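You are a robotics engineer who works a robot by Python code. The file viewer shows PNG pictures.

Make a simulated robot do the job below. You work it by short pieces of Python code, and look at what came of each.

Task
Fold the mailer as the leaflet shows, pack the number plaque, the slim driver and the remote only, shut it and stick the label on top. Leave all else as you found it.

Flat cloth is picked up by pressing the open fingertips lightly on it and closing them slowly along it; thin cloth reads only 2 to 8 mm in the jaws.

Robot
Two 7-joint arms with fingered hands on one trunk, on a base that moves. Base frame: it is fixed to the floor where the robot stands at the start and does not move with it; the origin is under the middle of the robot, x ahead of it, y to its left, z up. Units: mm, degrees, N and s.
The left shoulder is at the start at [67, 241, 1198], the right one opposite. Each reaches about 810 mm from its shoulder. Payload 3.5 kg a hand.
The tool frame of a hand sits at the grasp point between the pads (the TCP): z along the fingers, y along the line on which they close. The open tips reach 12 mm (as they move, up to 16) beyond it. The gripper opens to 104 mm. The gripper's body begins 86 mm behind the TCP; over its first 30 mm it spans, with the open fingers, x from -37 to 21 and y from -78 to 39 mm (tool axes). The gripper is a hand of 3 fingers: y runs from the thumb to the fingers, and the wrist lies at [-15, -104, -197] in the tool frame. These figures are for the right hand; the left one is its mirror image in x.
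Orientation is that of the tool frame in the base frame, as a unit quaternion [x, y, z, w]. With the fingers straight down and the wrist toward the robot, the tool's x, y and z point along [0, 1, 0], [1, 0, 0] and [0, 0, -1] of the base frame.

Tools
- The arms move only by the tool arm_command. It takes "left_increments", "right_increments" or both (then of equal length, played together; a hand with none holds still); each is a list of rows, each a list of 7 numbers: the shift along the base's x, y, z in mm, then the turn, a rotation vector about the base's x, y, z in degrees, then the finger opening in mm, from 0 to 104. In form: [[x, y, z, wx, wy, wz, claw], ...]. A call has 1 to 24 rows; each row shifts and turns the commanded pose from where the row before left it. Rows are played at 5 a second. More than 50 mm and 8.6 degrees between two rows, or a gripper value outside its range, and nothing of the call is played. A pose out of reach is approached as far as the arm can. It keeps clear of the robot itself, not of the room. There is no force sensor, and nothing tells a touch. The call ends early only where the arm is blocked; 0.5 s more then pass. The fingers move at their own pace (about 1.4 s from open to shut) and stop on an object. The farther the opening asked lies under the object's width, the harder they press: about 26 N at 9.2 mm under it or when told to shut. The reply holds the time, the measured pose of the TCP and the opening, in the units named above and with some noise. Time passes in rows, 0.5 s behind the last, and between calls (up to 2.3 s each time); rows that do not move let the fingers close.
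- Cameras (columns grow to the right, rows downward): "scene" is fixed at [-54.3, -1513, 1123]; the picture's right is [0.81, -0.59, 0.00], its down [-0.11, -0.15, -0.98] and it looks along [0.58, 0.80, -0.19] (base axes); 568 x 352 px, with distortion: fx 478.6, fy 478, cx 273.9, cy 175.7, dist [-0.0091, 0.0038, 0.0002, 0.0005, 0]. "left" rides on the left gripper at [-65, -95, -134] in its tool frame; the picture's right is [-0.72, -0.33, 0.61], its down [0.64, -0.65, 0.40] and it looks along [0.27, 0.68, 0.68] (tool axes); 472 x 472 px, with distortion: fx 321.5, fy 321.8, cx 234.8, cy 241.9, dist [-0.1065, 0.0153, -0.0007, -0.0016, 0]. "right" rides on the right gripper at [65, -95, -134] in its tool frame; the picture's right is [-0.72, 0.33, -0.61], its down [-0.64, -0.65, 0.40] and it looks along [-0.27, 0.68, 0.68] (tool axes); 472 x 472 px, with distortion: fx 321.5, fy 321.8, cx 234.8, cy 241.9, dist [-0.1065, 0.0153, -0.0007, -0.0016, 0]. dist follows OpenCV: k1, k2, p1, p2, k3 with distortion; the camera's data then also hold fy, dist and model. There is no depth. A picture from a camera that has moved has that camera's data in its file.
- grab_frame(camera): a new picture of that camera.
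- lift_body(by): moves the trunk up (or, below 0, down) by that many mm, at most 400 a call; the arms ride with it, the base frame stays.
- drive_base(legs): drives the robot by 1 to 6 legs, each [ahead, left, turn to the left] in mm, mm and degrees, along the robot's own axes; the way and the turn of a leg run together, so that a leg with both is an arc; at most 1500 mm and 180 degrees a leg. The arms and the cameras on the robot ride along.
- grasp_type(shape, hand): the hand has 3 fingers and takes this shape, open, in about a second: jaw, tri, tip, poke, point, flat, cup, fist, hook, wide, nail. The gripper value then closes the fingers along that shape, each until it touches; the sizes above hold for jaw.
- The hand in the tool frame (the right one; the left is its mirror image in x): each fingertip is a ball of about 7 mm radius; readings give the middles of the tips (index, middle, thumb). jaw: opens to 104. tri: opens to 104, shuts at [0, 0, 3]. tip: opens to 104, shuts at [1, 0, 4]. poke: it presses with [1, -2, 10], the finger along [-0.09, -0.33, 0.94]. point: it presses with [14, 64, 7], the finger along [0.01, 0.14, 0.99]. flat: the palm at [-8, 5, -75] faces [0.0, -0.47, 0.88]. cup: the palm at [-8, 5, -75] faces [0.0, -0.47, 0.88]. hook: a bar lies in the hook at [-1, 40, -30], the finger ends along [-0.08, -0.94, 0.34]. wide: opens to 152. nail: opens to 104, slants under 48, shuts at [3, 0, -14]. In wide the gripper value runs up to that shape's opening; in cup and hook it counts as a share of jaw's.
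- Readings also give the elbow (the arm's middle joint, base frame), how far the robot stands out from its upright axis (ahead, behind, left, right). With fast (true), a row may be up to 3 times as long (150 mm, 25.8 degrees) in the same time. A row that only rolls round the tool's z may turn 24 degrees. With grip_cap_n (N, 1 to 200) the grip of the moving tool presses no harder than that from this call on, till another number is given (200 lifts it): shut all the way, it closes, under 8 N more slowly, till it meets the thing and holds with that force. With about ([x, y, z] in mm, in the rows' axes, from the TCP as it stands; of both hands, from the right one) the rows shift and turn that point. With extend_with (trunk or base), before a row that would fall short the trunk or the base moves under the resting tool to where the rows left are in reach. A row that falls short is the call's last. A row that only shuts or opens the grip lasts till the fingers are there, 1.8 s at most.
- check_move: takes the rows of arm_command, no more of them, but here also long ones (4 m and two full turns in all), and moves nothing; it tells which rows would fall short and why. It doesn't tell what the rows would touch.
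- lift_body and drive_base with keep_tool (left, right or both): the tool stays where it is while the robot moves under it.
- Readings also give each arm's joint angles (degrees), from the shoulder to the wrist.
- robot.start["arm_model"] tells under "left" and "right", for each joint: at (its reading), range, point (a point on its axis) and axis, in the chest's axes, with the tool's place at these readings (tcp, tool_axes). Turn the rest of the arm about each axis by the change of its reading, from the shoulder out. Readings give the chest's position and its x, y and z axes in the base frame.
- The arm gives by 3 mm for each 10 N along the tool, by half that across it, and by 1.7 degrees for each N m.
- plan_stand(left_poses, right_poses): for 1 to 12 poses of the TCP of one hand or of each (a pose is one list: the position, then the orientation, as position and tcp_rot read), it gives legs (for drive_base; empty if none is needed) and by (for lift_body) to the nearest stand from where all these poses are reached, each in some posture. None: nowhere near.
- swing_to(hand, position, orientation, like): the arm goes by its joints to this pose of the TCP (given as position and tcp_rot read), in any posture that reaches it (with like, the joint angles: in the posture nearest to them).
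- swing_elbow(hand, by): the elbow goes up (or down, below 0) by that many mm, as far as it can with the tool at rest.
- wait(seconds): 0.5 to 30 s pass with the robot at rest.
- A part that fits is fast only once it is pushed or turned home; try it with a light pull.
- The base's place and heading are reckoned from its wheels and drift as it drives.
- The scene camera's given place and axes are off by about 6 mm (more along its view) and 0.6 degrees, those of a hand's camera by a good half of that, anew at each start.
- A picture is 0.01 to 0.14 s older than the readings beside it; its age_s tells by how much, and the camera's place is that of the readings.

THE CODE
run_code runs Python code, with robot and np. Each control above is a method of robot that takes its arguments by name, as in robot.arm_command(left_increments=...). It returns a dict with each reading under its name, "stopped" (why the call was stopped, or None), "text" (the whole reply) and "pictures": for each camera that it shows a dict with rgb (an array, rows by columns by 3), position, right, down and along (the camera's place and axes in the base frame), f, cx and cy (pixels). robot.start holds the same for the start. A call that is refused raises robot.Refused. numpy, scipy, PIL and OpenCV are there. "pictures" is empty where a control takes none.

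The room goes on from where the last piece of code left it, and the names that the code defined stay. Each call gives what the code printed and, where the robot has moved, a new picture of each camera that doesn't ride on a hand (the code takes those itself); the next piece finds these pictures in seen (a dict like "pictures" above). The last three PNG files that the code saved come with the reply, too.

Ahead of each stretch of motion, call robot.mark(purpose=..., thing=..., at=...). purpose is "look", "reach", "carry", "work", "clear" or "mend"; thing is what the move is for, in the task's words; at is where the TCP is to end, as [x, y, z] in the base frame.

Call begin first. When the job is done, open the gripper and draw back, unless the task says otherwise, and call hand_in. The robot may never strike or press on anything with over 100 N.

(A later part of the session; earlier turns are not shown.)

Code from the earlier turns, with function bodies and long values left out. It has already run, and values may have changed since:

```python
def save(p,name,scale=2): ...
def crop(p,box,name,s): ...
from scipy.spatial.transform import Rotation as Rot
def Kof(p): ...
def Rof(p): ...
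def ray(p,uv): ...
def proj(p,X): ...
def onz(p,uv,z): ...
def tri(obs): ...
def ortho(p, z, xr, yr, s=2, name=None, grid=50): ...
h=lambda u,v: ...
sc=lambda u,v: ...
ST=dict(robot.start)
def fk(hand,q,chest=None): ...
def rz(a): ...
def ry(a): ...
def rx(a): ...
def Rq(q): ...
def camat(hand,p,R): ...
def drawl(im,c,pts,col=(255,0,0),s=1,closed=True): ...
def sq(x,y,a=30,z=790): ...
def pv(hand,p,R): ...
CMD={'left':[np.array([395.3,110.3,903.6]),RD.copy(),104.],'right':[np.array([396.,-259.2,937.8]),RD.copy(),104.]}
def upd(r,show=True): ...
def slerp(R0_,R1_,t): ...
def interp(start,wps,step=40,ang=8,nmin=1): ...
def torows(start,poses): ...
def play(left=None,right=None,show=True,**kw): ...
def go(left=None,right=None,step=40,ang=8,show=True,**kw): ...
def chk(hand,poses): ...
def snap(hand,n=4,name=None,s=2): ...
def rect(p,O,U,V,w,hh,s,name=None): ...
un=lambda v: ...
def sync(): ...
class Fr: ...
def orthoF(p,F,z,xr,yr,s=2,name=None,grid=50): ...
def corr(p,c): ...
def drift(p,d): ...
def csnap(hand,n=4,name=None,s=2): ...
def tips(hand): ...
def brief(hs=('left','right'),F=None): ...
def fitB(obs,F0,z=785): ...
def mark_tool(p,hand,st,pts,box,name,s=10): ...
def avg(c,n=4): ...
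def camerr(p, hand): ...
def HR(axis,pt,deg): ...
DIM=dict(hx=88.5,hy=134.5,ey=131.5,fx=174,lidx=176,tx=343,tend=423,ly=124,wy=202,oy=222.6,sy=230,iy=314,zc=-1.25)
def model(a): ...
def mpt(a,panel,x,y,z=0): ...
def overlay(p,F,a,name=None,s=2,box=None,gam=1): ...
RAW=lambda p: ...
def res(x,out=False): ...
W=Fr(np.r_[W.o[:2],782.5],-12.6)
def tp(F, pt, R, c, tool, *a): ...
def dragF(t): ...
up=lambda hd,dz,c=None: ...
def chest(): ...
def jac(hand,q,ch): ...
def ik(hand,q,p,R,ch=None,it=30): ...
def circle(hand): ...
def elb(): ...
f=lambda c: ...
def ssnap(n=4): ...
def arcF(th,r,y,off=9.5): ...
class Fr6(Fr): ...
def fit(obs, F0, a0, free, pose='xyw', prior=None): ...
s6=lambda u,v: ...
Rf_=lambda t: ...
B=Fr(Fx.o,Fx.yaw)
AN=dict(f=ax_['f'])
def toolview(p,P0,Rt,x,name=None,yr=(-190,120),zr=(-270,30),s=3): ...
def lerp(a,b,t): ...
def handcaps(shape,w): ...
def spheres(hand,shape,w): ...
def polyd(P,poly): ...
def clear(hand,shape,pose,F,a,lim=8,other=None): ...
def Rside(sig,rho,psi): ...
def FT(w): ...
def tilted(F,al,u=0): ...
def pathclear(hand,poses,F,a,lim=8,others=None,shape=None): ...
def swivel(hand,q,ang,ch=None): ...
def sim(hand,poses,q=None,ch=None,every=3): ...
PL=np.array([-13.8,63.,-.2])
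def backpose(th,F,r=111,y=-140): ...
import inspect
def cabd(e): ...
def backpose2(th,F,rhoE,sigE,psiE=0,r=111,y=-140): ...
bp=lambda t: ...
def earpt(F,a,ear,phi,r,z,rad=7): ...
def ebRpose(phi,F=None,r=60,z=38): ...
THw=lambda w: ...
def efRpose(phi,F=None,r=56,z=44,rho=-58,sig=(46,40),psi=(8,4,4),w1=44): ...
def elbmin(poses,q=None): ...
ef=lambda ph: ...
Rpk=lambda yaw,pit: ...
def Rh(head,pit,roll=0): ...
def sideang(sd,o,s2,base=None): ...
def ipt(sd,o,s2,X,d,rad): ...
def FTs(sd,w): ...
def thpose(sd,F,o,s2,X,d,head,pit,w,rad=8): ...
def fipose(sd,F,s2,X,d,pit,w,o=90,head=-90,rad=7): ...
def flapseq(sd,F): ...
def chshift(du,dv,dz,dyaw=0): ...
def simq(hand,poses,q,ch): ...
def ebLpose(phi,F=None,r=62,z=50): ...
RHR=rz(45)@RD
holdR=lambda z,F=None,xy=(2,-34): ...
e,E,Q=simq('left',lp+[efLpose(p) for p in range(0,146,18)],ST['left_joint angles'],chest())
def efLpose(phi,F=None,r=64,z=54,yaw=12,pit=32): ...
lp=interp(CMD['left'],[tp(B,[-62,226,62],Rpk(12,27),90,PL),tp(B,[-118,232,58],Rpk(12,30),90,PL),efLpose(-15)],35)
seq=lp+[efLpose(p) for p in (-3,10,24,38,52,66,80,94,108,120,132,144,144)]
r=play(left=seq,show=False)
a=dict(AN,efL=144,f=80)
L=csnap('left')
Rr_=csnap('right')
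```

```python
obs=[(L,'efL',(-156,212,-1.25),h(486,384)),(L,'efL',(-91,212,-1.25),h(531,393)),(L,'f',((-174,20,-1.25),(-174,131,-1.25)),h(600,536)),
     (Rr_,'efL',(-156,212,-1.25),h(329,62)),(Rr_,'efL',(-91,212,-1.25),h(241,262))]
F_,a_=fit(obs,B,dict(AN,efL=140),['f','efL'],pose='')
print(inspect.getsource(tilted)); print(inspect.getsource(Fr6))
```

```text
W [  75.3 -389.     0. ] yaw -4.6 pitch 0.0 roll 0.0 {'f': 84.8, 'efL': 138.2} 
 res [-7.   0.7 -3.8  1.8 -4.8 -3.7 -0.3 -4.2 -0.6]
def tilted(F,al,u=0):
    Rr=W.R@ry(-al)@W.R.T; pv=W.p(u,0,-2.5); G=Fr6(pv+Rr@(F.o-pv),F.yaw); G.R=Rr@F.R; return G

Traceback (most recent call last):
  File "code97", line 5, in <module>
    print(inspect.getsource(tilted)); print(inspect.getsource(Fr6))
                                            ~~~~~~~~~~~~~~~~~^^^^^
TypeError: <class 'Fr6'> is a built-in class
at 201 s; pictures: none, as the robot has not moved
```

```python
AN.update(efL=95,f=83)
KFR=[(3,3,45,68,-50,42,56),(14,12,40,64,-52,38,56),(28,26,30,60,-56,34,56),(40,40,20,58,-60,33,56),(50,52,12,58,-64,35,56),(70,52,6,58,-72,44,52),(90,52,2,55,-82,56,40),(90,66,0,44,-90,68,28)]
def flapseq(sd,F,KF):
    P=[(thpose(sd,F,*k),sideang(sd,k[0],k[1])) for k in KF]
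    P+=[(fipose(sd,F,80,0,72,84,22),sideang(sd,90,80)),(fipose(sd,F,90,0,70,92,50),sideang(sd,90,90)),(fipose(sd,F,95,0,68,90,84),sideang(sd,90,95))]
    for s2 in (115,135,155,170,180):
        c=ipt(sd,90,s2,0,64,7); w=143.7-abs(c[1])-15
        P.append((fipose(sd,F,s2,0,64,88,w),sideang(sd,90,s2)))
    return P
RHL=Rpk(-8,8)
holdL=lambda z,F=None,xy=(8,14):tp(F or B,[xy[0],xy[1],z],RHL,90,PL)
o=('left','point',holdL(6))
print('holdL',clear('left','point',holdL(6),B,dict(AN,f=88),12))
P=flapseq('R',B,KFR)
for p,a in P: print([round(a[k]) for k in('oR','s1R')],round(p[2]),B.inv(p[0]).round(),clear('right','jaw',p,B,a,4,o),{k:v for k,v in clear('left','point',holdL(6),B,a,15).items() if k[-1]=='R'})
u0=tp(B,[17,-333,9],Rh(50,42),56,THw(56)); u1=tp(B,[45,-299,8],Rh(50,42),56,THw(56))
see=lambda z:tp(B,[-71,286,z],Rpk(15,30),90,PL)
for dz in (-140,-100):
    ch=chshift(0,0,dz); print('dz',dz)
    st=holdR(110); q=ik('right',ST['right_joint angles'],st[0],st[1],ch,80)[0]
    ps=interp(st,[tp(B,[10,-260,130],Rh(50,55),56,THw(56)),u0,u1]+[p for p,a in P])
    e,E,Q=simq('right',ps,q,ch); print(' cab',min(cabd(x) for x in e).round(),'err',E.max().round(1),Q.min(0).round(),Q.max(0).round())
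    sim('right',ps,q,ch,every=6)
    q=ik('left',ST['left_joint angles'],*see(0)[:2],ch,80)[0]; q=swivel('left',q,5,ch)
    sim('left',[see(0)]+interp(see(0),[see(100),holdL(110),holdL(0)]),q,ch,every=5)
```

```text
holdL {'ix2-base': -1, 'ix2-table': 2}
[3, 2] 56 [  59. -282.   31.] {'th1-iR': -10, 'th2-iR': -10, 'th2-table': -3} {}
[14, 6] 56 [  52. -273.   73.] {'th1-iR': -5, 'th2-iR': -5} {}
[28, 13] 56 [  40. -246.  120.] {'th2-iR': 0} {}
[40, 20] 56 [  29. -210.  149.] {'th2-iR': 0} {}
[50, 26] 56 [  20. -174.  163.] {'th2-iR': 0} {}
[70, 26] 52 [  13. -121.  170.] {'th2-iR': 0} {}
[90, 26] 40 [  5. -72. 153.] {'th2-iR': 0} {}
[90, 33] 28 [  0. -75. 130.] {'ix2-iR': 0, 'mid2-iR': 0, 'th2-iR': 0} {}
[90, 40] 22 [ -2. -79. 115.] {'ix2-iR': 1, 'mid2-iR': 1, 'th2-iR': 3} {}
[90, 45] 50 [ -3. -91. 105.] {'ix2-iR': 1, 'mid2-iR': 1, 'th2-iR': 2, 'th2-sR': 3} {}
[90, 48] 84 [  -3. -110.   98.] {'ix2-iR': 1, 'mid2-iR': 1} {}
[90, 58] 62 [  -3. -105.   73.] {'th2-oR': 0, 'ix2-iR': 1, 'mid2-iR': 1, 'th2-sR': 2, 'th1-oR': 3, 'th1-sR': 3} {}
[90, 68] 52 [  -3. -110.   53.] {'th2-oR': 0, 'ix2-iR': 1, 'mid2-iR': 1, 'th1-oR': 4} {}
[90, 78] 36 [  -3. -118.   37.] {'th2-oR': 0, 'ix2-iR': 1, 'mid2-iR': 1} {}
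[90, 85] 21 [  -3. -125.   29.] {'th2-oR': 0, 'mid2-iR': 1, 'ix2-iR': 1} {}
[90, 90] 10 [  -2. -131.   26.] {'ix2-efR': -4, 'th2-oR': 0, 'mid2-iR': 1, 'ix2-iR': 1, 'mid2-ebR': 3} {}
dz -140
 cab 79.0 err 0.0 [  24.   14.  -47.   38.   42.  -86. -106.] [ 55.  31.  -0. 103. 112. -59.  -7.]
r 5 e0.0 q [ 26  31 -10  91  90 -60 -54] sw 35 elb [-226 -829  188] wr [  43 -798  255]
r 11 e0.0 q [  35   20   -2   41  108  -71 -104] sw 22 elb [-180 -779  190] wr [  71 -852   91]
r 17 e0.0 q [ 27  20  -2  68 112 -72 -88] sw 22 elb [-213 -781  169] wr [  64 -819  156]
r 23 e0.0 q [ 37  18 -21  80  98 -73 -68] sw 28 elb [-171 -761  190] wr [  94 -691  245]
r 29 e0.0 q [ 55  15 -47  76  74 -86 -55] sw 44 elb [-109 -734  249] wr [ 114 -574  306]
r 35 e0.0 q [ 48  17 -44  66  77 -79 -71] sw 44 elb [-131 -748  225] wr [ 121 -627  219]
l 4 e0.0 q [  20   49  -17  133   53 -114   64] sw 52 elb [-269   27  230] wr [ -84 -143  353]
l 9 e0.0 q [  41   25  -49  123   27 -111   62] sw 45 elb [-166  -87  205] wr [ -62 -313  334]
l 13 e0.0 q [ 35  23 -60 108  14 -90  62] sw 46 elb [-191 -103  178] wr [ -57 -345  218]
dz -100
 cab 96.0 err 3.4 [  23.   14.  -48.    8.   41.  -82. -125.] [ 52.  32.  -3.  99. 115. -54. -10.]
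r 5 e0.0 q [ 25  32 -14  86  94 -56 -62] sw 38 elb [-233 -830  225] wr [  43 -798  255]
r 11 e3.4 q [  48   18   -5    8  112  -78 -124] sw -159 elb [-147 -769  256] wr [  67 -849   94]
r 17 e0.0 q [ 28  19  -3  58 114 -74 -97] sw 22 elb [-207 -775  210] wr [  64 -819  156]
r 23 e0.0 q [ 35  17 -23  75  99 -72 -75] sw 28 elb [-177 -756  224] wr [  94 -691  245]
r 29 e0.0 q [ 52  14 -48  72  73 -82 -59] sw 44 elb [-117 -730  277] wr [ 114 -574  306]
r 35 e0.0 q [ 47  15 -45  58  77 -76 -77] sw 44 elb [-134 -736  258] wr [ 121 -627  219]
l 4 e0.0 q [  11   42  -12  131   42 -113   55] sw 46 elb [-293    0  233] wr [ -84 -143  353]
l 9 e0.0 q [  31   21  -44  120   17 -107   54] sw 36 elb [-203 -105  210] wr [ -62 -313  334]
l 13 e0.0 q [ 26  18 -54 102   6 -84  55] sw 36 elb [-225 -123  192] wr [ -57 -345  218]
at 201 s; pictures: none, as the robot has not moved
```

```python
ch=chshift(0,0,-140)
for yaw,pit in ((15,30),(30,20),(10,36)):
    see=lambda z:tp(B,[-71,286,z],Rpk(yaw,pit),90,PL)
    q=ik('left',ST['left_joint angles'],*see(0)[:2],ch,80)[0]; q=swivel('left',q,2,ch)
    ps=[see(0)]+interp(see(0),[tp(B,[-30,225,45],Rpk(yaw,16),90,PL),tp(B,[5,158,100],Rpk(10,8),90,PL),tp(B,[12,100,104],Rpk(5,8),90,PL),tp(B,[12,25,60],Rpk(0,12),90,PL),holdL(0)])
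    e,E,Q=simq('left',ps,q,ch); print(yaw,pit,e[:,1].round(),E.max().round(),Q.max(0).round(),Q.min(0).round())
pathclear('left',ps,B,AN,8,[holdR(400)])
```

```text
15 30 [ -86.  -98. -111. -119.  -96.  -81.  -88. -106. -121. -137. -152. -141. -131.] 0.0 [ 31.  25.   6. 131.  21. -91.  55.] [  -0.   12.  -49.  108.    4. -115.   29.]
30 20 [-187. -194. -202. -211. -208. -206. -204. -215. -227. -237. -247. -257. -243. -230.] 0.0 [ 17.   1.  10. 131.  -6. -90.  30.] [  -5.   -9.  -26.  108.  -17. -115.   21.]
10 36 [ -39.  -47.  -54.  -62.  -74.  -88.  -73.  -90. -108. -123. -138. -154. -142. -132.] 0.0 [ 31.  31.   0. 132.  35. -91.  55.] [   5.   12.  -48.  108.    6. -115.   33.]
  left 0 {'ix2-iL': -7, 'ix1-iL': 8}
  left 13 {'ix2-base': -7, 'ix2-table': -4}
at 201 s; pictures: none, as the robot has not moved
```

```python
see=lambda z:tp(B,[-71,286,z],Rpk(30,17),90,PL)
r=play(left=[efLpose(p) for p in (152,152,132,112,92)]+[tp(B,[-32,156,56],Rpk(14,28),90,PL)],show=False)
lp=interp(CMD['left'],[tp(B,[-50,225,42],Rpk(26,20),90,PL),see(20)],25)
rp=interp(CMD['right'],[tp(B,[2,-36,60],RHR,10,[0,0,11]),tp(B,[4,-75,135],Rh(47,76),30,[0,0,11]),tp(B,[12,-220,170],Rh(50,54),56,THw(56)),tp(B,[17,-333,168],Rh(50,42),56,THw(56))],40)
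pathclear('left',lp,B,AN,8,rp); pathclear('right',rp,B,AN,8,lp)
e,E,Q=simq('left',lp,ST['left_joint angles'],chest()); print(e[:,1].round())
q=sim('right',rp,every=4)
```

```text
[-91. -82. -74. -65. -56. -48.]
r 3 e0.0 q [ 29  15 -43  85  42 -51 -20] sw 34 elb [-205 -736  299] wr [  20 -570  298]
r 7 e0.0 q [ 25  30 -31  85  89 -40 -59] sw 45 elb [-231 -817  317] wr [  31 -721  299]
r 11 e0.0 q [  29   30  -11   51  121  -68 -101] sw 38 elb [-212 -823  332] wr [  48 -890  251]
at 202 s; pictures: scene
```

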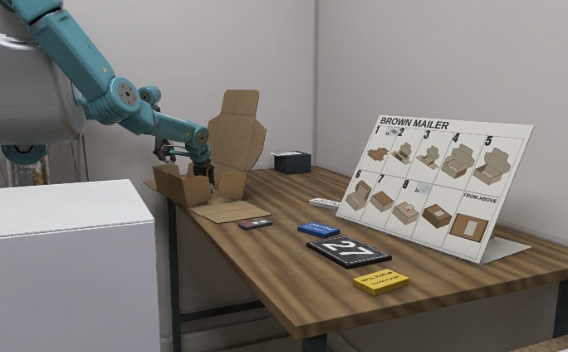

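```python
r=robot.swing_elbow(hand='left',by=-40); upd(r,False); elb()
e,E,Q=simq('left',lp,ST['left_joint angles'],chest()); print(e[:,1].round())
robot.mark(purpose='reach',thing='mailer right side flap',at=list(map(float,rp[-1][0])))
r=play(left=lp,right=rp,show=False); elb(); brief(F=B)
L=csnap('left'); Rr_=csnap('right'); S=ssnap(); overlay(L,B,AN,'l.png',2); overlay(Rr_,B,AN,'r.png',2); overlay(S,B,AN,'s.png',3,box=(100,40,430,280))
```

```text
elbows W [-298.9 -141.1  261.8] [-183.5 -659.6  306.5]
[-134. -127. -122. -113. -106.  -99.]
elbows W [-408.5  -96.2  271.2] [-204.6 -817.8  333.1]
left cmd [-130.1  267.8   38.2] err [1.5 2.8 2.1] w 0.0 tips [[-69.8, 289.3, 22.8], [-124.7, 284.7, 97.1], [-88.5, 275.4, 57.3]] tool [[-13.5, 62.8, -0.6], [10.2, -6.3, -57.4], [-16.1, 30.6, -27.0]]
right cmd [  31.1 -316.3  196.8] err [ 2.5 -2.9 -4.7] w 54.0 tips [[45.4, -295.5, 215.0], [58.9, -305.9, 215.3], [19.6, -335.7, 163.9]] tool [[6.3, 34.2, 3.8], [-10.8, 35.0, 4.1], [0.1, -35.4, 2.8]]
at 206 s; pictures: scene, l.png, r.png, s.png
```

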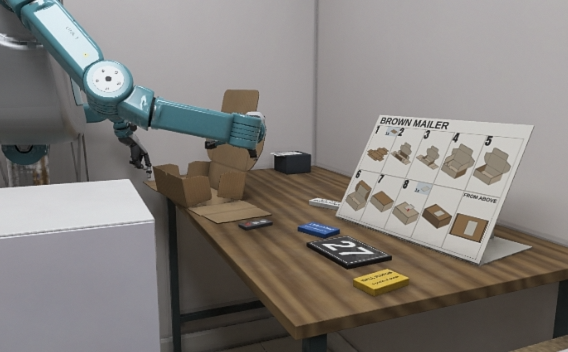

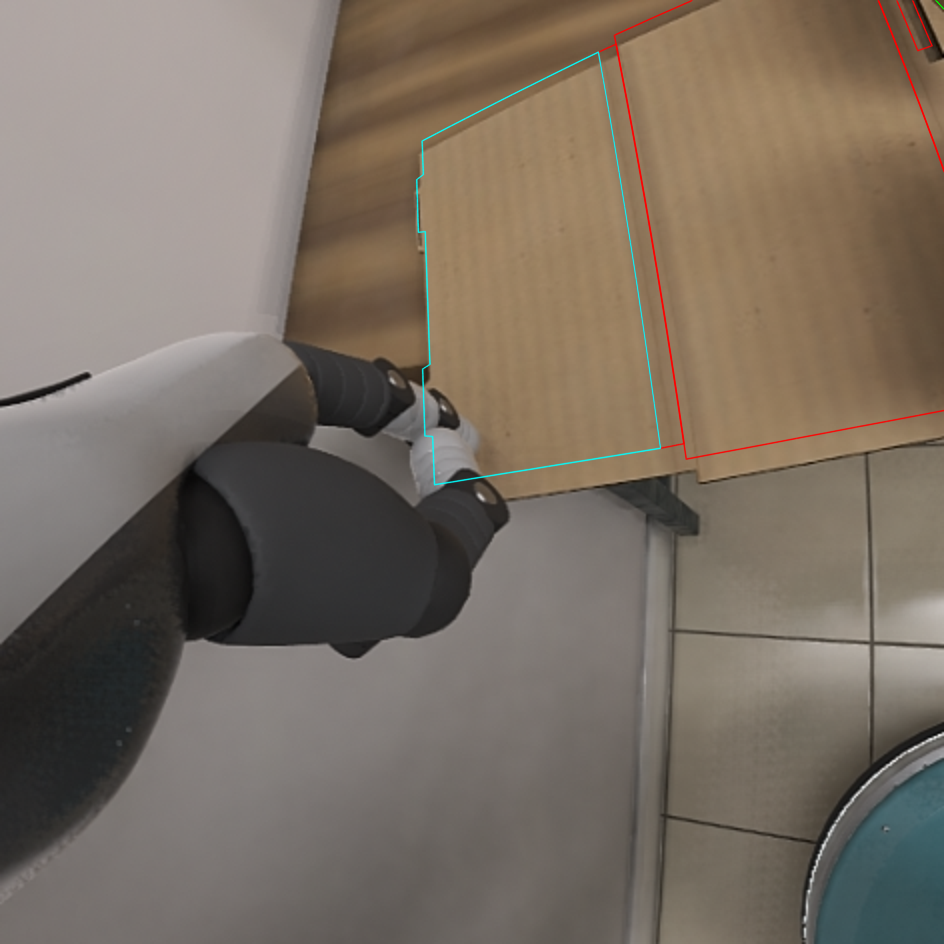

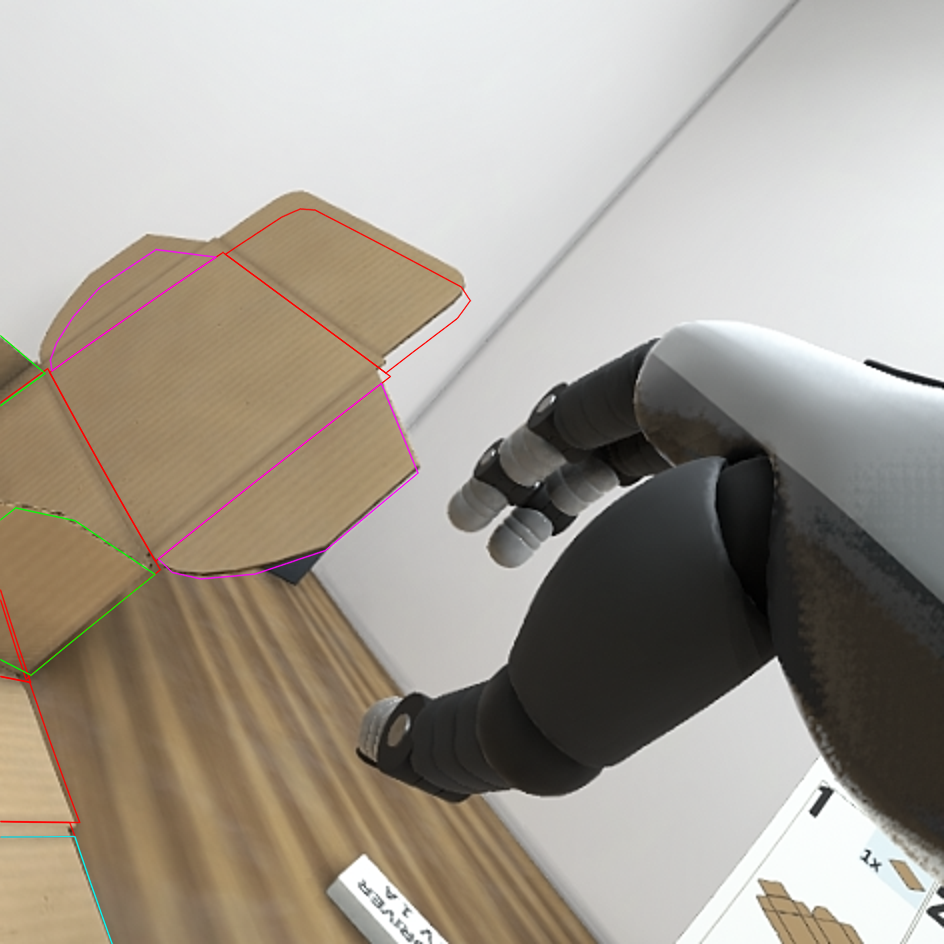

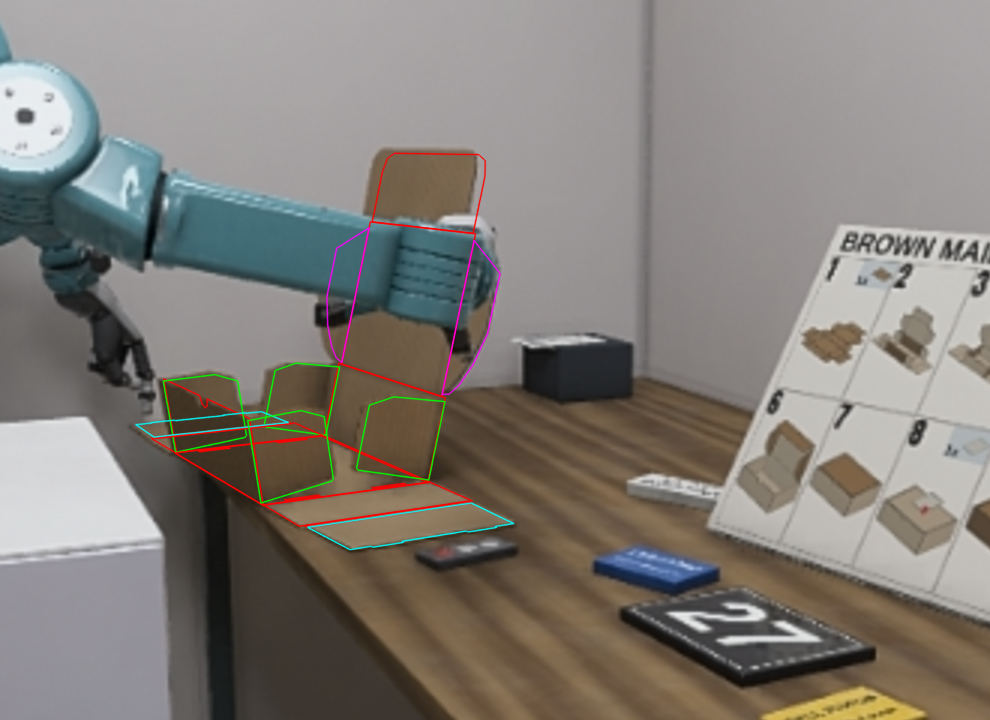

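```python
obs=[(L,'oL',(-88,222.6),h(699,482)),(L,'oL',((-88,140),(-88,222)),h(900,446)),(L,'iL',(80,314),h(424,152)),(L,'oL',((88,140),(88,222)),h(700,12)),(L,'sbL',(28.5,129.5),h(931,60)),
     (Rr_,'oR',(88,-222.6),h(74,819)),(Rr_,'iR',((83,-230),(80,-314)),h(108,940)),(Rr_,'base',(88.5,-134.5),h(27,680)),
     (S,'iR',(80,-314),(100+514/3,40+522/3),.6),(S,'iR',(-80,-314),(100+350/3,40+549/3),.6),
     (Rr_,'lid',(346,-124),h(385,362)),(Rr_,'lid',(346,124),h(215,239)),(Rr_,'b',(176,-131.5),h(152,563))]
F_,a_=fit(obs,B,dict(AN),['b','lid'],pose='xyw')
overlay(L,F_,a_,'l.png',2); overlay(Rr_,F_,a_,'r.png',2); overlay(S,F_,a_,'s.png',3,box=(100,40,430,280))
```

```text
W [  70.8 -391.6    0. ] yaw -3.9 pitch 0.0 roll 0.0 {'b': 78.6, 'lid': -1.5} 
 res [ 0.2 -0.4 -1.  -0.   1.6 -0.2 -1.1  1.9  0.9  2.2 -0.2 -1.1  0.9 -0.4  0.1 -0.2  0.   1.1 -0.2  0.4 -0.6 -0.5  0.8]
at 206 s; pictures: l.png, r.png, s.png
```

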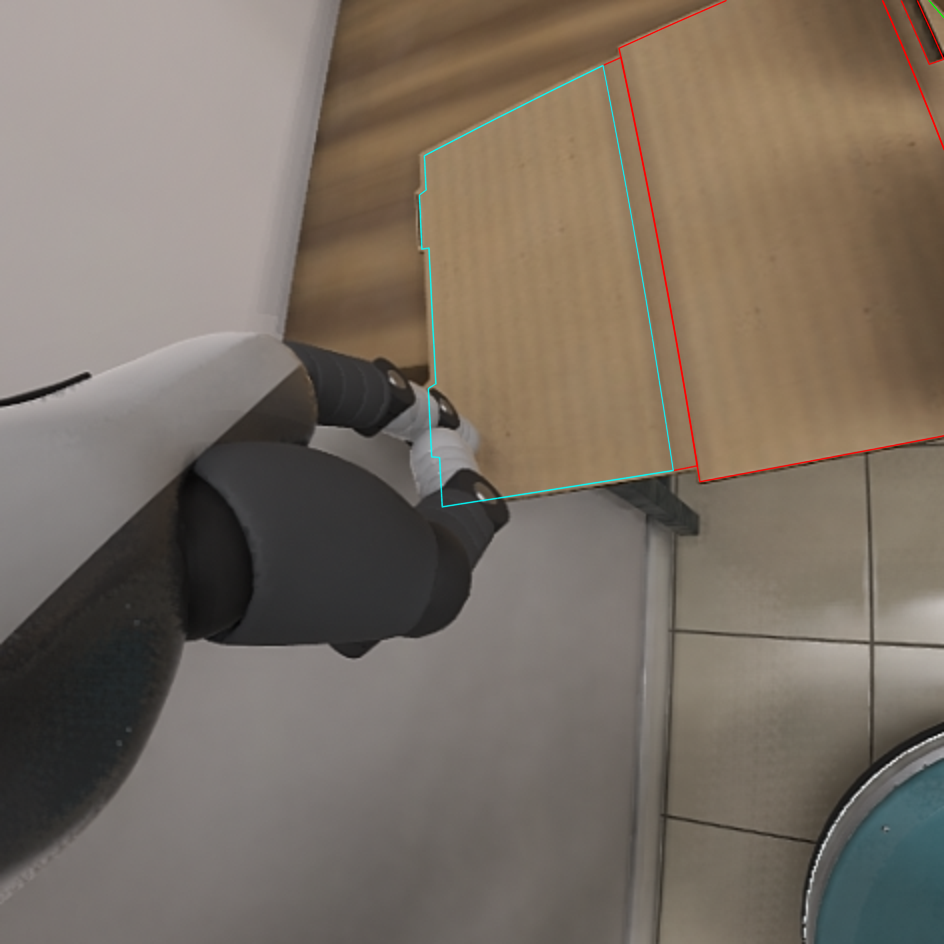

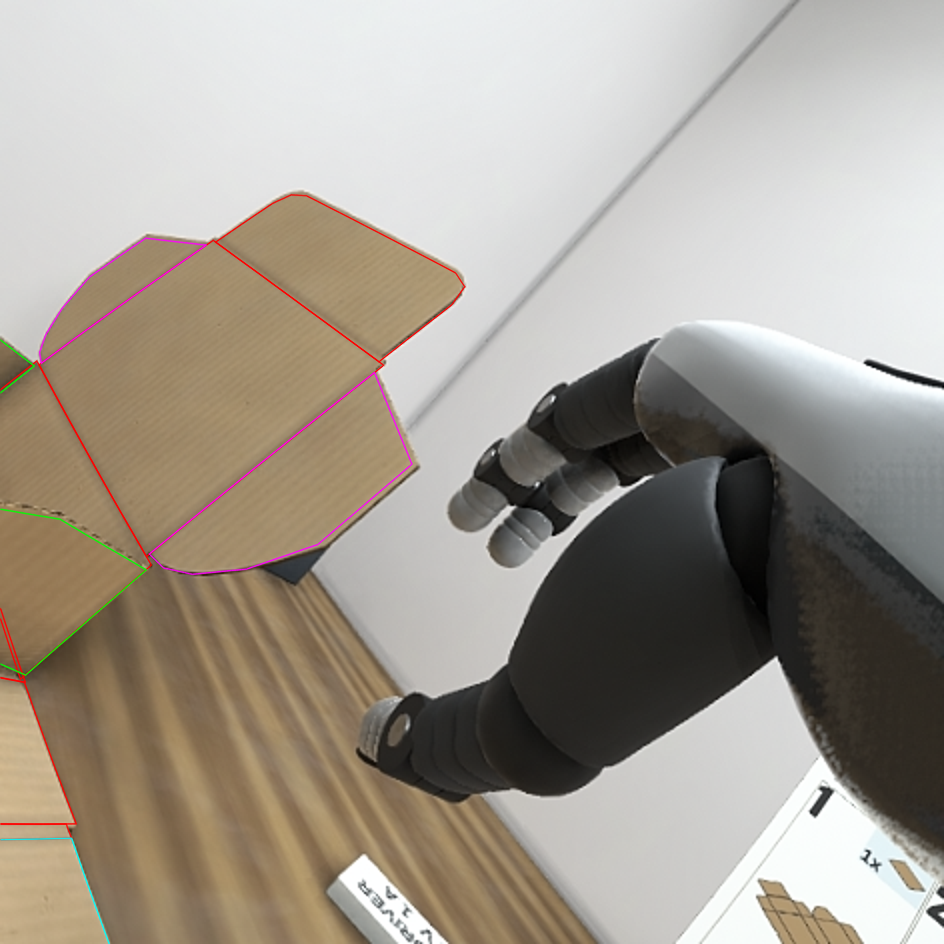

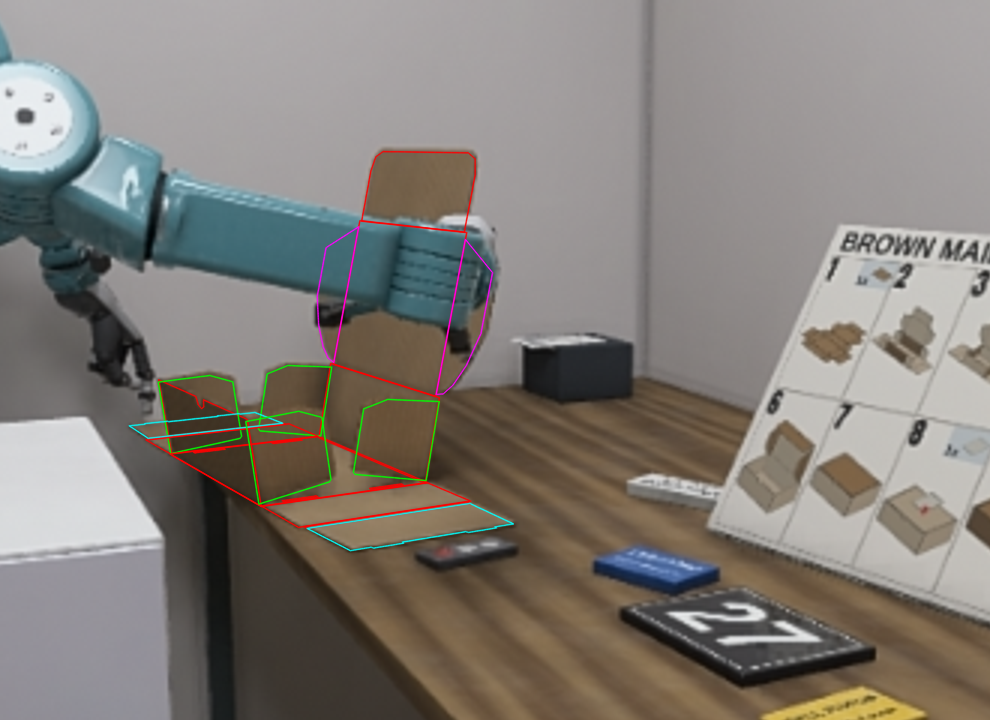

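```python
B=Fr(F_.o,F_.yaw); AN.update(b=78.5,lid=-1,f=80); DIM.update(tx=346,tend=425,wy=204)
c1=chest(); c0=(np.array([189.6,-127.5,1196.9]),np.array([[0.9672,-0.2164,-0.1328],[0.2183,0.9759,0.0],[0.1296,-0.029,0.9911]]).T)
q=np.array(ST['left_joint angles'],float); print(q,swivel('left',q,None))
for t in np.linspace(0,1,6):
    ch=(lerp(c1[0],c0[0],t),slerp(Rot.from_matrix(c1[1]).as_matrix(),Rot.from_matrix(c0[1]).as_matrix(),t))
    q,e,pp=ik('left',q,CMD['left'][0],CMD['left'][1],ch); print(q.round(),W.inv(pp[3]).round(),round(swivel('left',q,None,ch)))
```

```text
[-13.3  19.2  -6.6 112.1   0.6 -80.6  52.2] 27.593770445468838
[-13.  19.  -7. 112.   1. -80.  52.] [-407. -101.  272.] 28
[-14.  20.  -6. 118.   2. -85.  52.] [-406.  -95.  246.] 28
[-13.  21.  -4. 124.   3. -91.  52.] [-403.  -91.  220.] 28
[-12.  22.  -3. 130.   4. -97.  51.] [-396.  -86.  193.] 28
[ -11.   22.   -2.  136.    6. -103.   51.] [-387.  -82.  165.] 28
[  -8.   23.   -0.  141.    8. -109.   51.] [-373.  -79.  136.] 28
at 206 s; pictures: none, as the robot has not moved
```

```python
pl=np.array(ST['left_position']); pr=np.array(ST['right_position'])
r=robot.lift_body(by=-120,keep_tool='left'); upd(r,False); print(r['stopped'],r['chest position'])
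print(np.array(ST['left_position'])-pl,np.array(ST['right_position'])-pr); CMD['right'][0]=CMD['right'][0]+[0,0,-120]
elb(); brief(F=B)
Rr_=csnap('right'); overlay(Rr_,B,AN,'r.png',2)
```

```text
None [185.6, -126.1, 1217.6]
[-0.2 -0.2 -1.2] [  -0.2    2.3 -114.7]
elbows W [-381.6  -79.   158.6] [-205.6 -783.6  179.4]
left cmd [-121.8  271.3   38.2] err [1.3 2.6 0.9] w 0.0 tips [[-61.3, 291.9, 21.6], [-116.3, 287.9, 95.9], [-80.2, 278.1, 56.1]] tool [[-13.5, 62.8, -0.6], [10.2, -6.3, -57.4], [-16.1, 30.6, -27.0]]
right cmd [  31.9 -314.8   76.8] err [ 2.2 -0.7  0.6] w 54.0 tips [[46.1, -291.9, 100.3], [59.5, -302.5, 100.6], [19.8, -331.7, 49.2]] tool [[6.3, 34.2, 3.8], [-10.8, 35.0, 4.1], [0.1, -35.4, 2.8]]
at 208 s; pictures: scene, r.png
```

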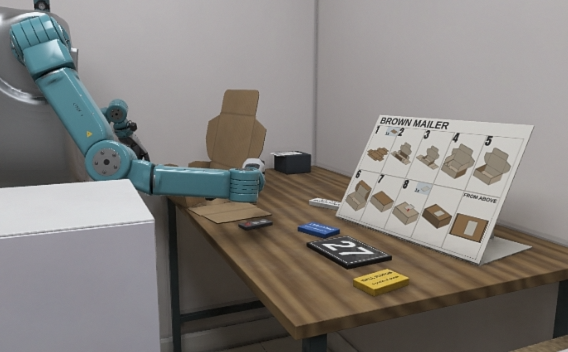

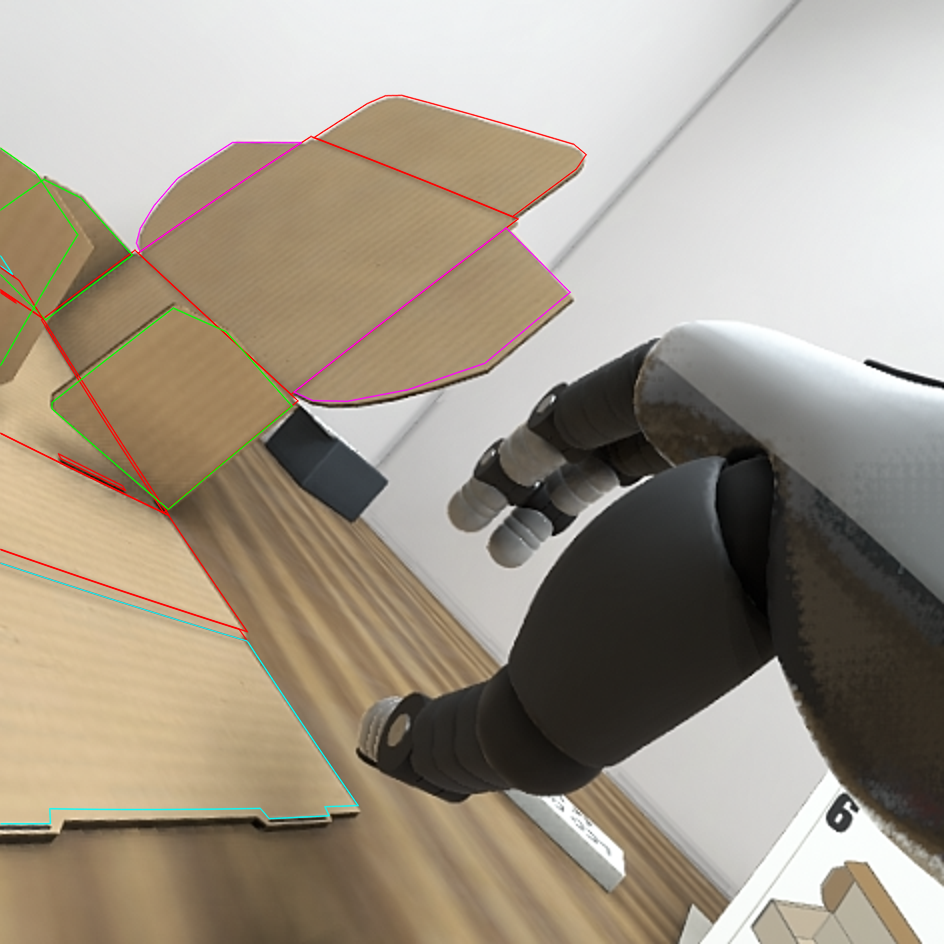

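```python
CMD['right'][0]=CMD['right'][0]+B.R@np.array([2.,-1,0])
u0=tp(B,[16,-337,10],Rh(46,42),70,THw(70))
lp=interp(CMD['left'],[up('left',-12),up('left',-22)+(4,)],12)
rp=interp(CMD['right'],[u0],10)
robot.mark(purpose='work',thing='mailer (tip it to get under the right flap)',at=list(map(float,lp[-1][0])))
r=play(left=lp,right=rp,show=False); elb(); brief(F=B)
T=tilted(B,12)
Rr_=csnap('right'); overlay(Rr_,T,AN,'r.png',2); S=ssnap(); overlay(S,T,AN,'s.png',3,box=(100,40,430,280))
```

```text
elbows W [-388.7  -79.8  160.1] [-206.9 -776.3  174.1]
left cmd [-121.8  271.3   16.2] err [3.3 2.3 1.9] w 0.0 tips [[-59.2, 291.6, 0.8], [-114.5, 287.7, 74.9], [-78.3, 277.9, 35.3]] tool [[-13.5, 62.8, -0.6], [10.2, -6.3, -57.4], [-16.1, 30.6, -27.0]]
right cmd [  34.4 -317.9   44. ] err [-2.4  1.1 -0.2] w 68.8 tips [[49.5, -289.9, 71.9], [61.8, -302.6, 72.4], [13.3, -336.3, 10.0]] tool [[6.1, 42.0, 4.4], [-11.6, 41.9, 3.7], [0.0, -43.2, 2.7]]
at 210 s; pictures: scene, r.png, s.png
```

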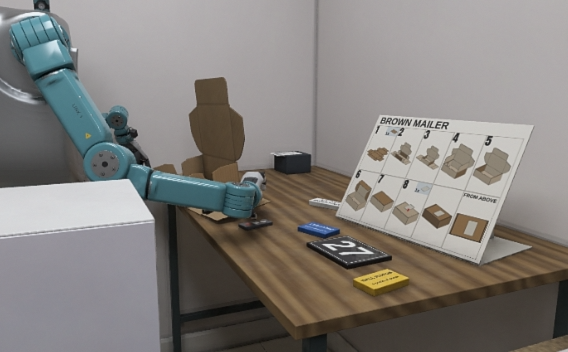

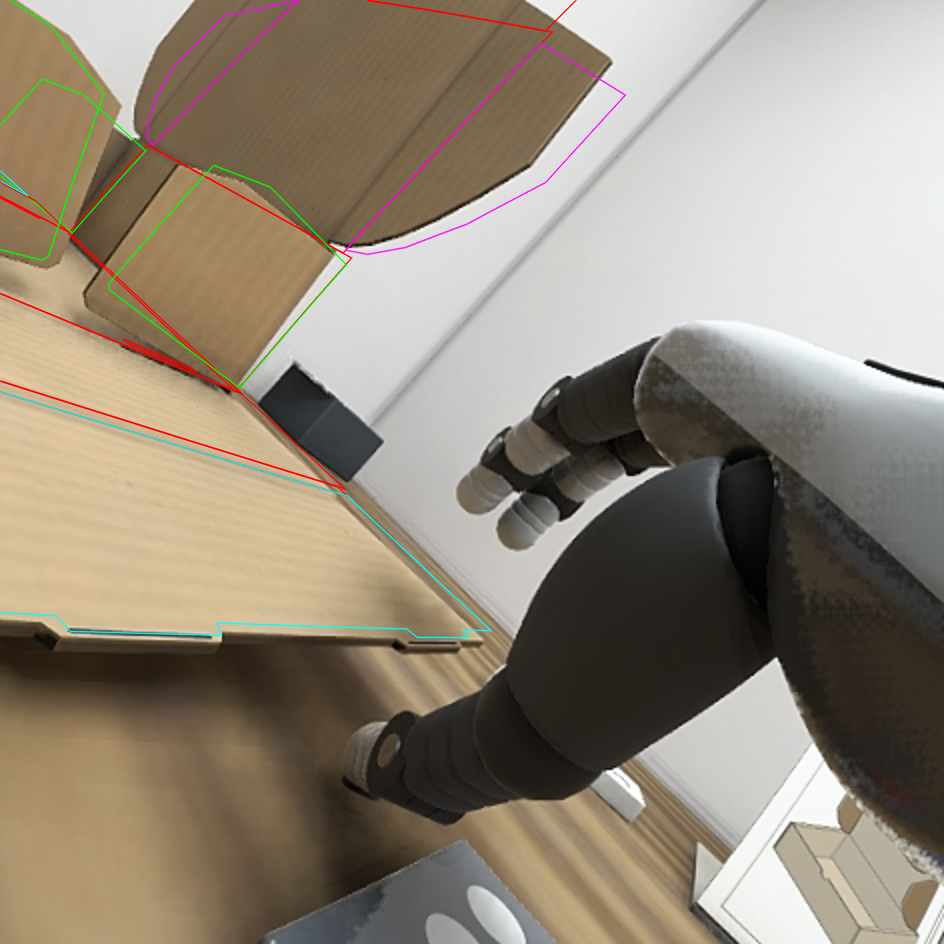

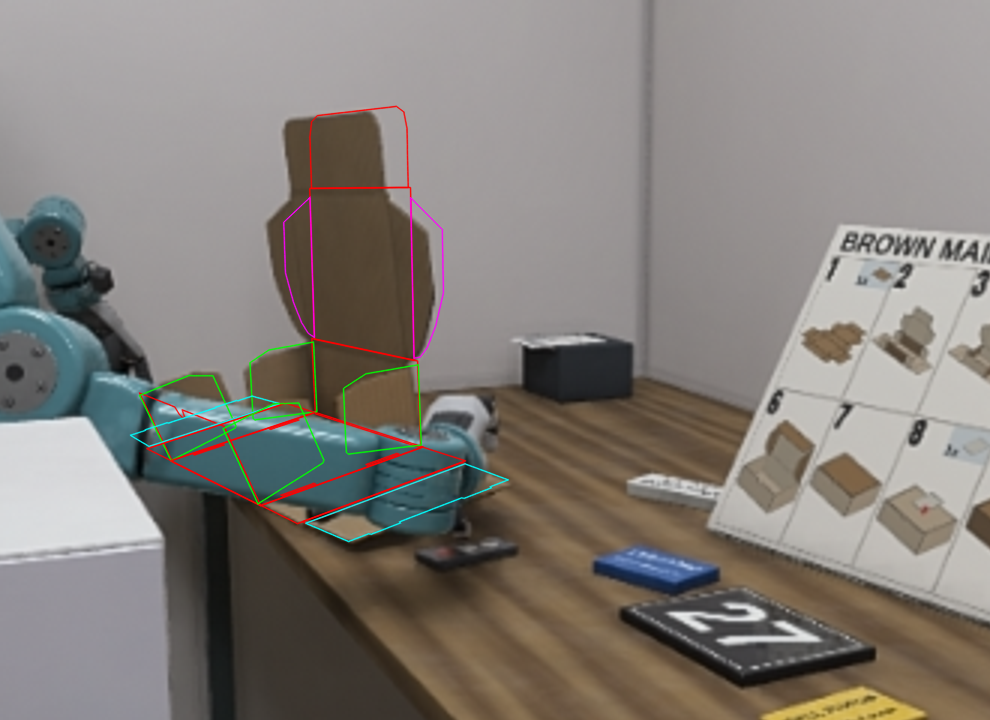

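```python
CMD['right'][0]=CMD['right'][0]+B.R@np.array([-1.5,.7,0])
u1=tp(B,[40,-298,11],Rh(48,41),70,THw(70))
robot.mark(purpose='reach',thing='mailer right side flap',at=list(map(float,u1[0])))
r=go(right=[u1],step=16,show=False); brief(('right',),B)
lp=interp(CMD['left'],[up('left',14)+(5,),tp(B,[-25,225,50],Rpk(30,14),90,PL),tp(B,[8,160,104],Rpk(16,6),90,PL),tp(B,[12,100,106],Rpk(8,6),90,PL),tp(B,[12,25,62],Rpk(0,12),90,PL),holdL(22)],40)
pathclear('left',lp,B,dict(AN,f=86),8)
e,E,Q=simq('left',lp,ST['left_joint angles'],chest()); print(e[:,1].round(),E.max().round(),Q.max(0).round(),Q.min(0).round())
Rr_=csnap('right'); overlay(Rr_,T,AN,'r.png',2)
```

```text
right cmd [  57.4 -278.7   45.4] err [ 2.7 -2.8  0.2] w 69.0 tips [[76.3, -254.7, 74.5], [89.0, -267.0, 74.9], [42.3, -301.9, 10.3]] tool [[6.1, 42.0, 4.4], [-11.6, 41.9, 3.7], [-0.7, -44.4, 2.6]]
  left 0 {'ix2-iL': -4}
  left 1 {'ix2-iL': 1}
  left 2 {'ix2-iL': 5}
[ -82.  -81.  -80.  -91. -103. -117. -141. -156. -159. -169. -179. -196. -212. -199. -186.] 0.0 [ 20.  22.  -2. 136.   6. -94.  55.] [ -12.   -0.  -36.  114.  -14. -115.   35.]
at 211 s; pictures: scene, r.png
```

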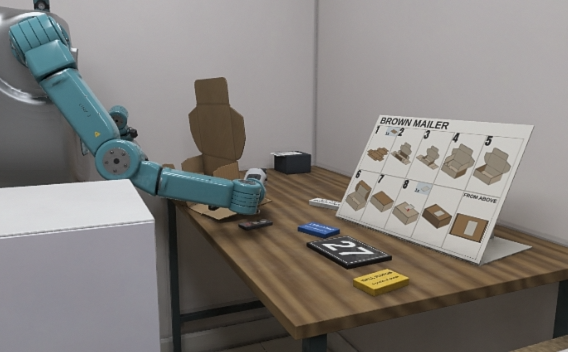

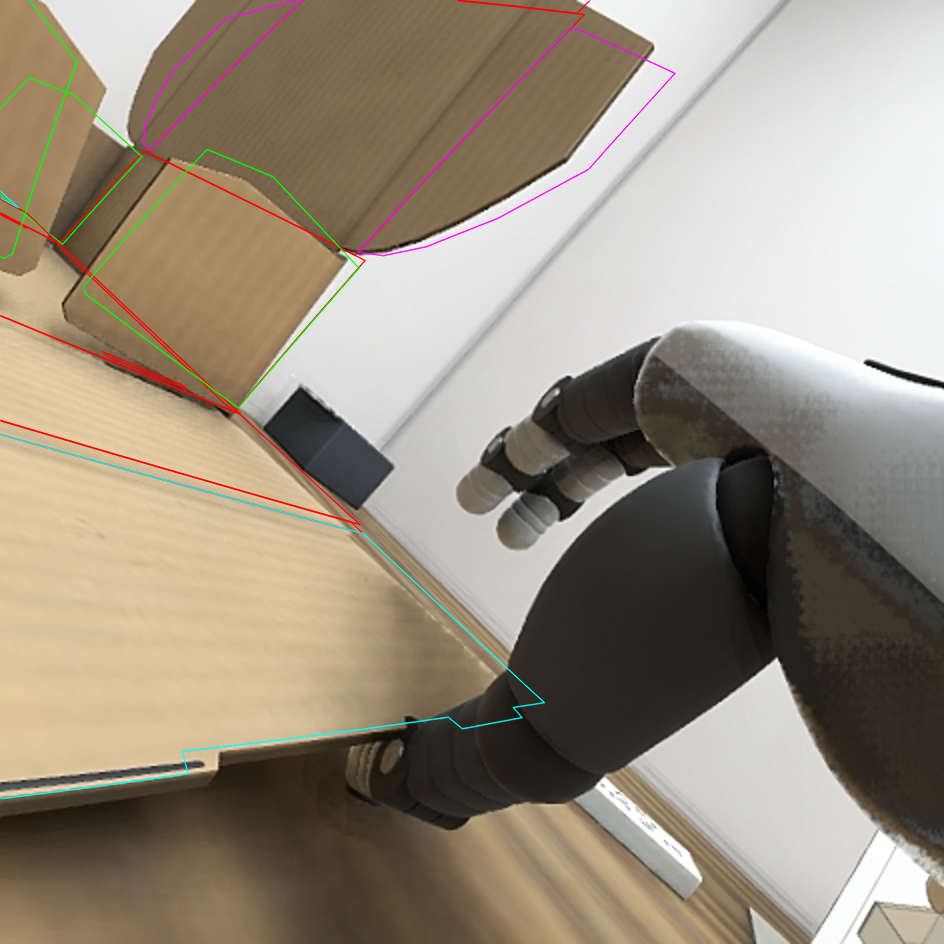

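```python
lp=interp(CMD['left'],[up('left',12)+(4,),tp(B,[-25,225,50],Rpk(30,12),90,PL),tp(B,[8,160,106],Rpk(16,3),90,PL),tp(B,[12,100,108],Rpk(8,3),90,PL),tp(B,[12,25,62],Rpk(0,11),90,PL),holdL(24)],40)
pathclear('left',lp[4:],B,dict(AN,f=86),8)
robot.mark(purpose='reach',thing='mailer floor (to hold it)',at=list(map(float,holdL(-3)[0])))
r=play(left=lp,show=False); elb(); brief(F=B)
a=sideang('R',8,6)
L=csnap('left'); Rr_=csnap('right'); overlay(L,B,a,'l.png',2); overlay(Rr_,B,a,'r.png',2)
```

```text
elbows W [-240.2 -153.5  147.2] [-184.7 -761.7  177.3]
left cmd [-51.9  36.4  32.6] err [-0.1  2.6  1.4] w 96.0 tips [[8.6, 16.7, 25.8], [-49.1, 48.9, 91.7], [-20.5, 18.4, 56.6]] tool [[-13.9, 63.5, -0.3], [10.2, -6.3, -57.4], [-16.1, 30.6, -27.0]]
right cmd [  57.4 -278.7   45.4] err [ 0.8 -2.8 -1.2] w 68.9 tips [[74.5, -254.7, 73.1], [87.2, -267.1, 73.4], [40.4, -300.1, 9.7]] tool [[6.1, 42.0, 4.4], [-11.6, 41.9, 3.7], [0.5, -42.9, 3.2]]
at 214 s; pictures: scene, l.png, r.png
```

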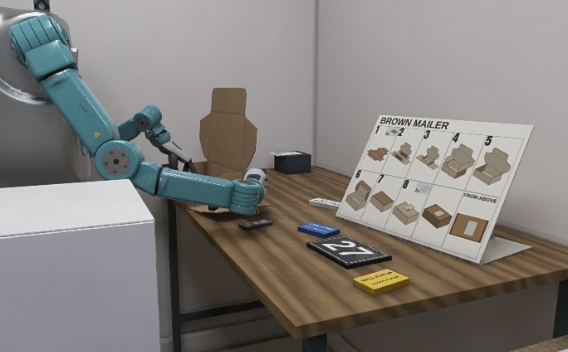

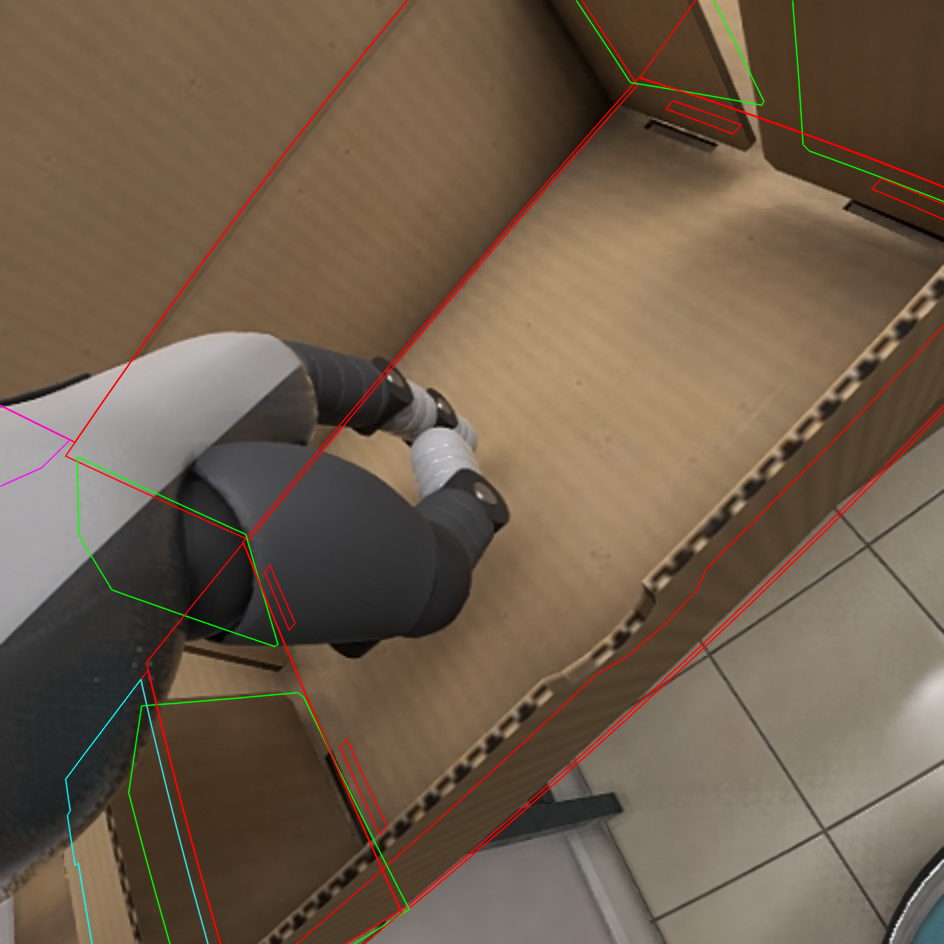

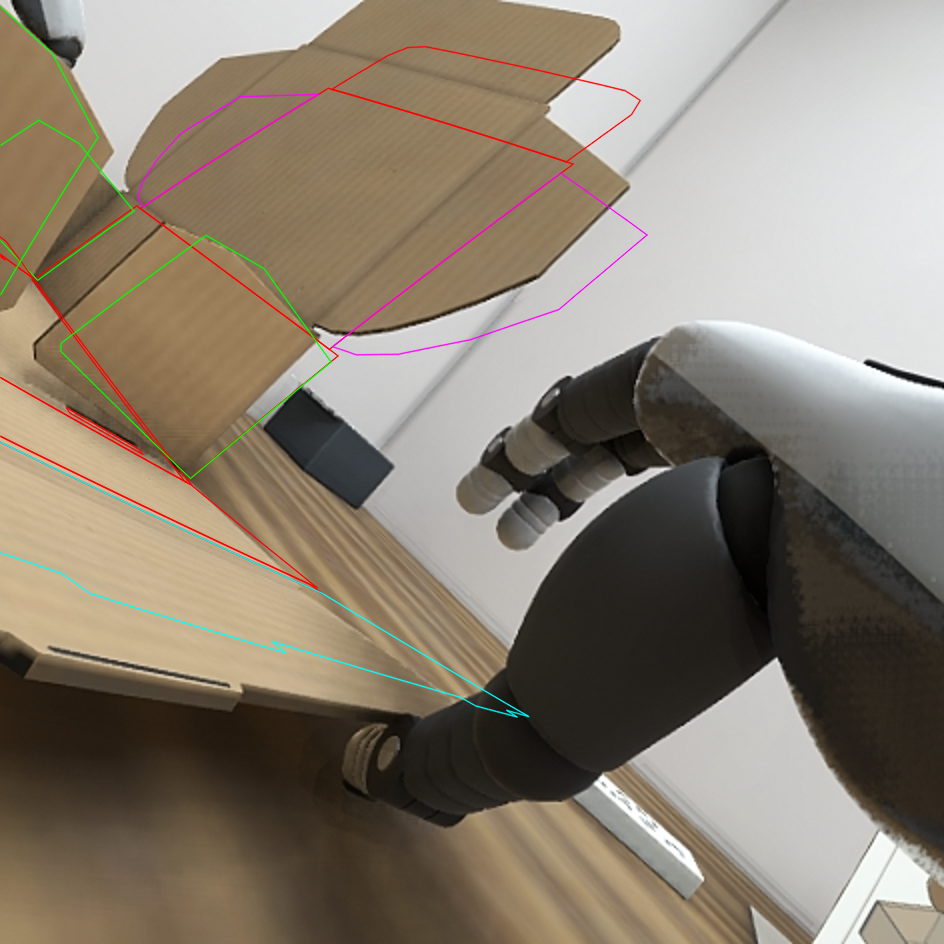

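```python
obs=[(L,'sbR',(63.5,-127.4),h(647,124)),(L,'sbR',(28.5,-127.4),h(714,149)),(L,'sfR',(-28.5,-127.4),h(848,205)),(L,'sfL',(-28.5,127.4),h(330,755)),
     (L,'f',((-174,20,-1.25),(-174,131,-1.25)),h(400,830)),(L,'f',((-174,-20,-1.25),(-174,-131,-1.25)),h(800,430)),(L,'f',(-174,-11.5,-1.25),h(648,585)),
     (L,'base',((88.5,-130),(88.5,130)),h(500,240)),(L,'base',((-90,-130,-2.5),(-90,130,-2.5)),h(700,645)),
     (Rr_,'lid',(346,-124),h(549,104)),(Rr_,'lid',(346,124),h(309,45)),(Rr_,'b',(176,-131.5),h(317,329)),(Rr_,'iR',(-31,-316),h(244,684)),(Rr_,'iR',(-60,-320),h(31,654)),(Rr_,'iR',((-31,-316,-2.5),(31,-316,-2.5)),h(350,716))]
F_,a_=fit(obs,B,dict(AN,oR=4),['b','lid','f','oR'],pose='xyzwr')
overlay(L,F_,a_,'l.png',2); overlay(Rr_,F_,a_,'r.png',2)
print(F_.inv(tips('right')), mpt(a_,'iR',45,-320,-2.5))
```

```text
W [  71.4 -382.5   -0.6] yaw -3.7 pitch 0.0 roll 0.2 {'b': 87.9, 'lid': -3.5, 'f': 82.5, 'oR': 8.1} 
 res [  1.3  -0.7   0.5  -0.5   0.9  -0.5  -1.3  -0.6  -2.6  -0.8  -0.3   0.9  -2.3   2.3   0.2   0.8  -3.5  -0.3  -1.7   1.6 -12.1  -3.1   2.    0.9  -0.6]
[[  71.5 -263.7   74.5]
 [  84.1 -276.1   74.8]
 [  37.2 -309.2   11.3]] [  45.  -318.3   23.5]
at 214 s; pictures: l.png, r.png
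```

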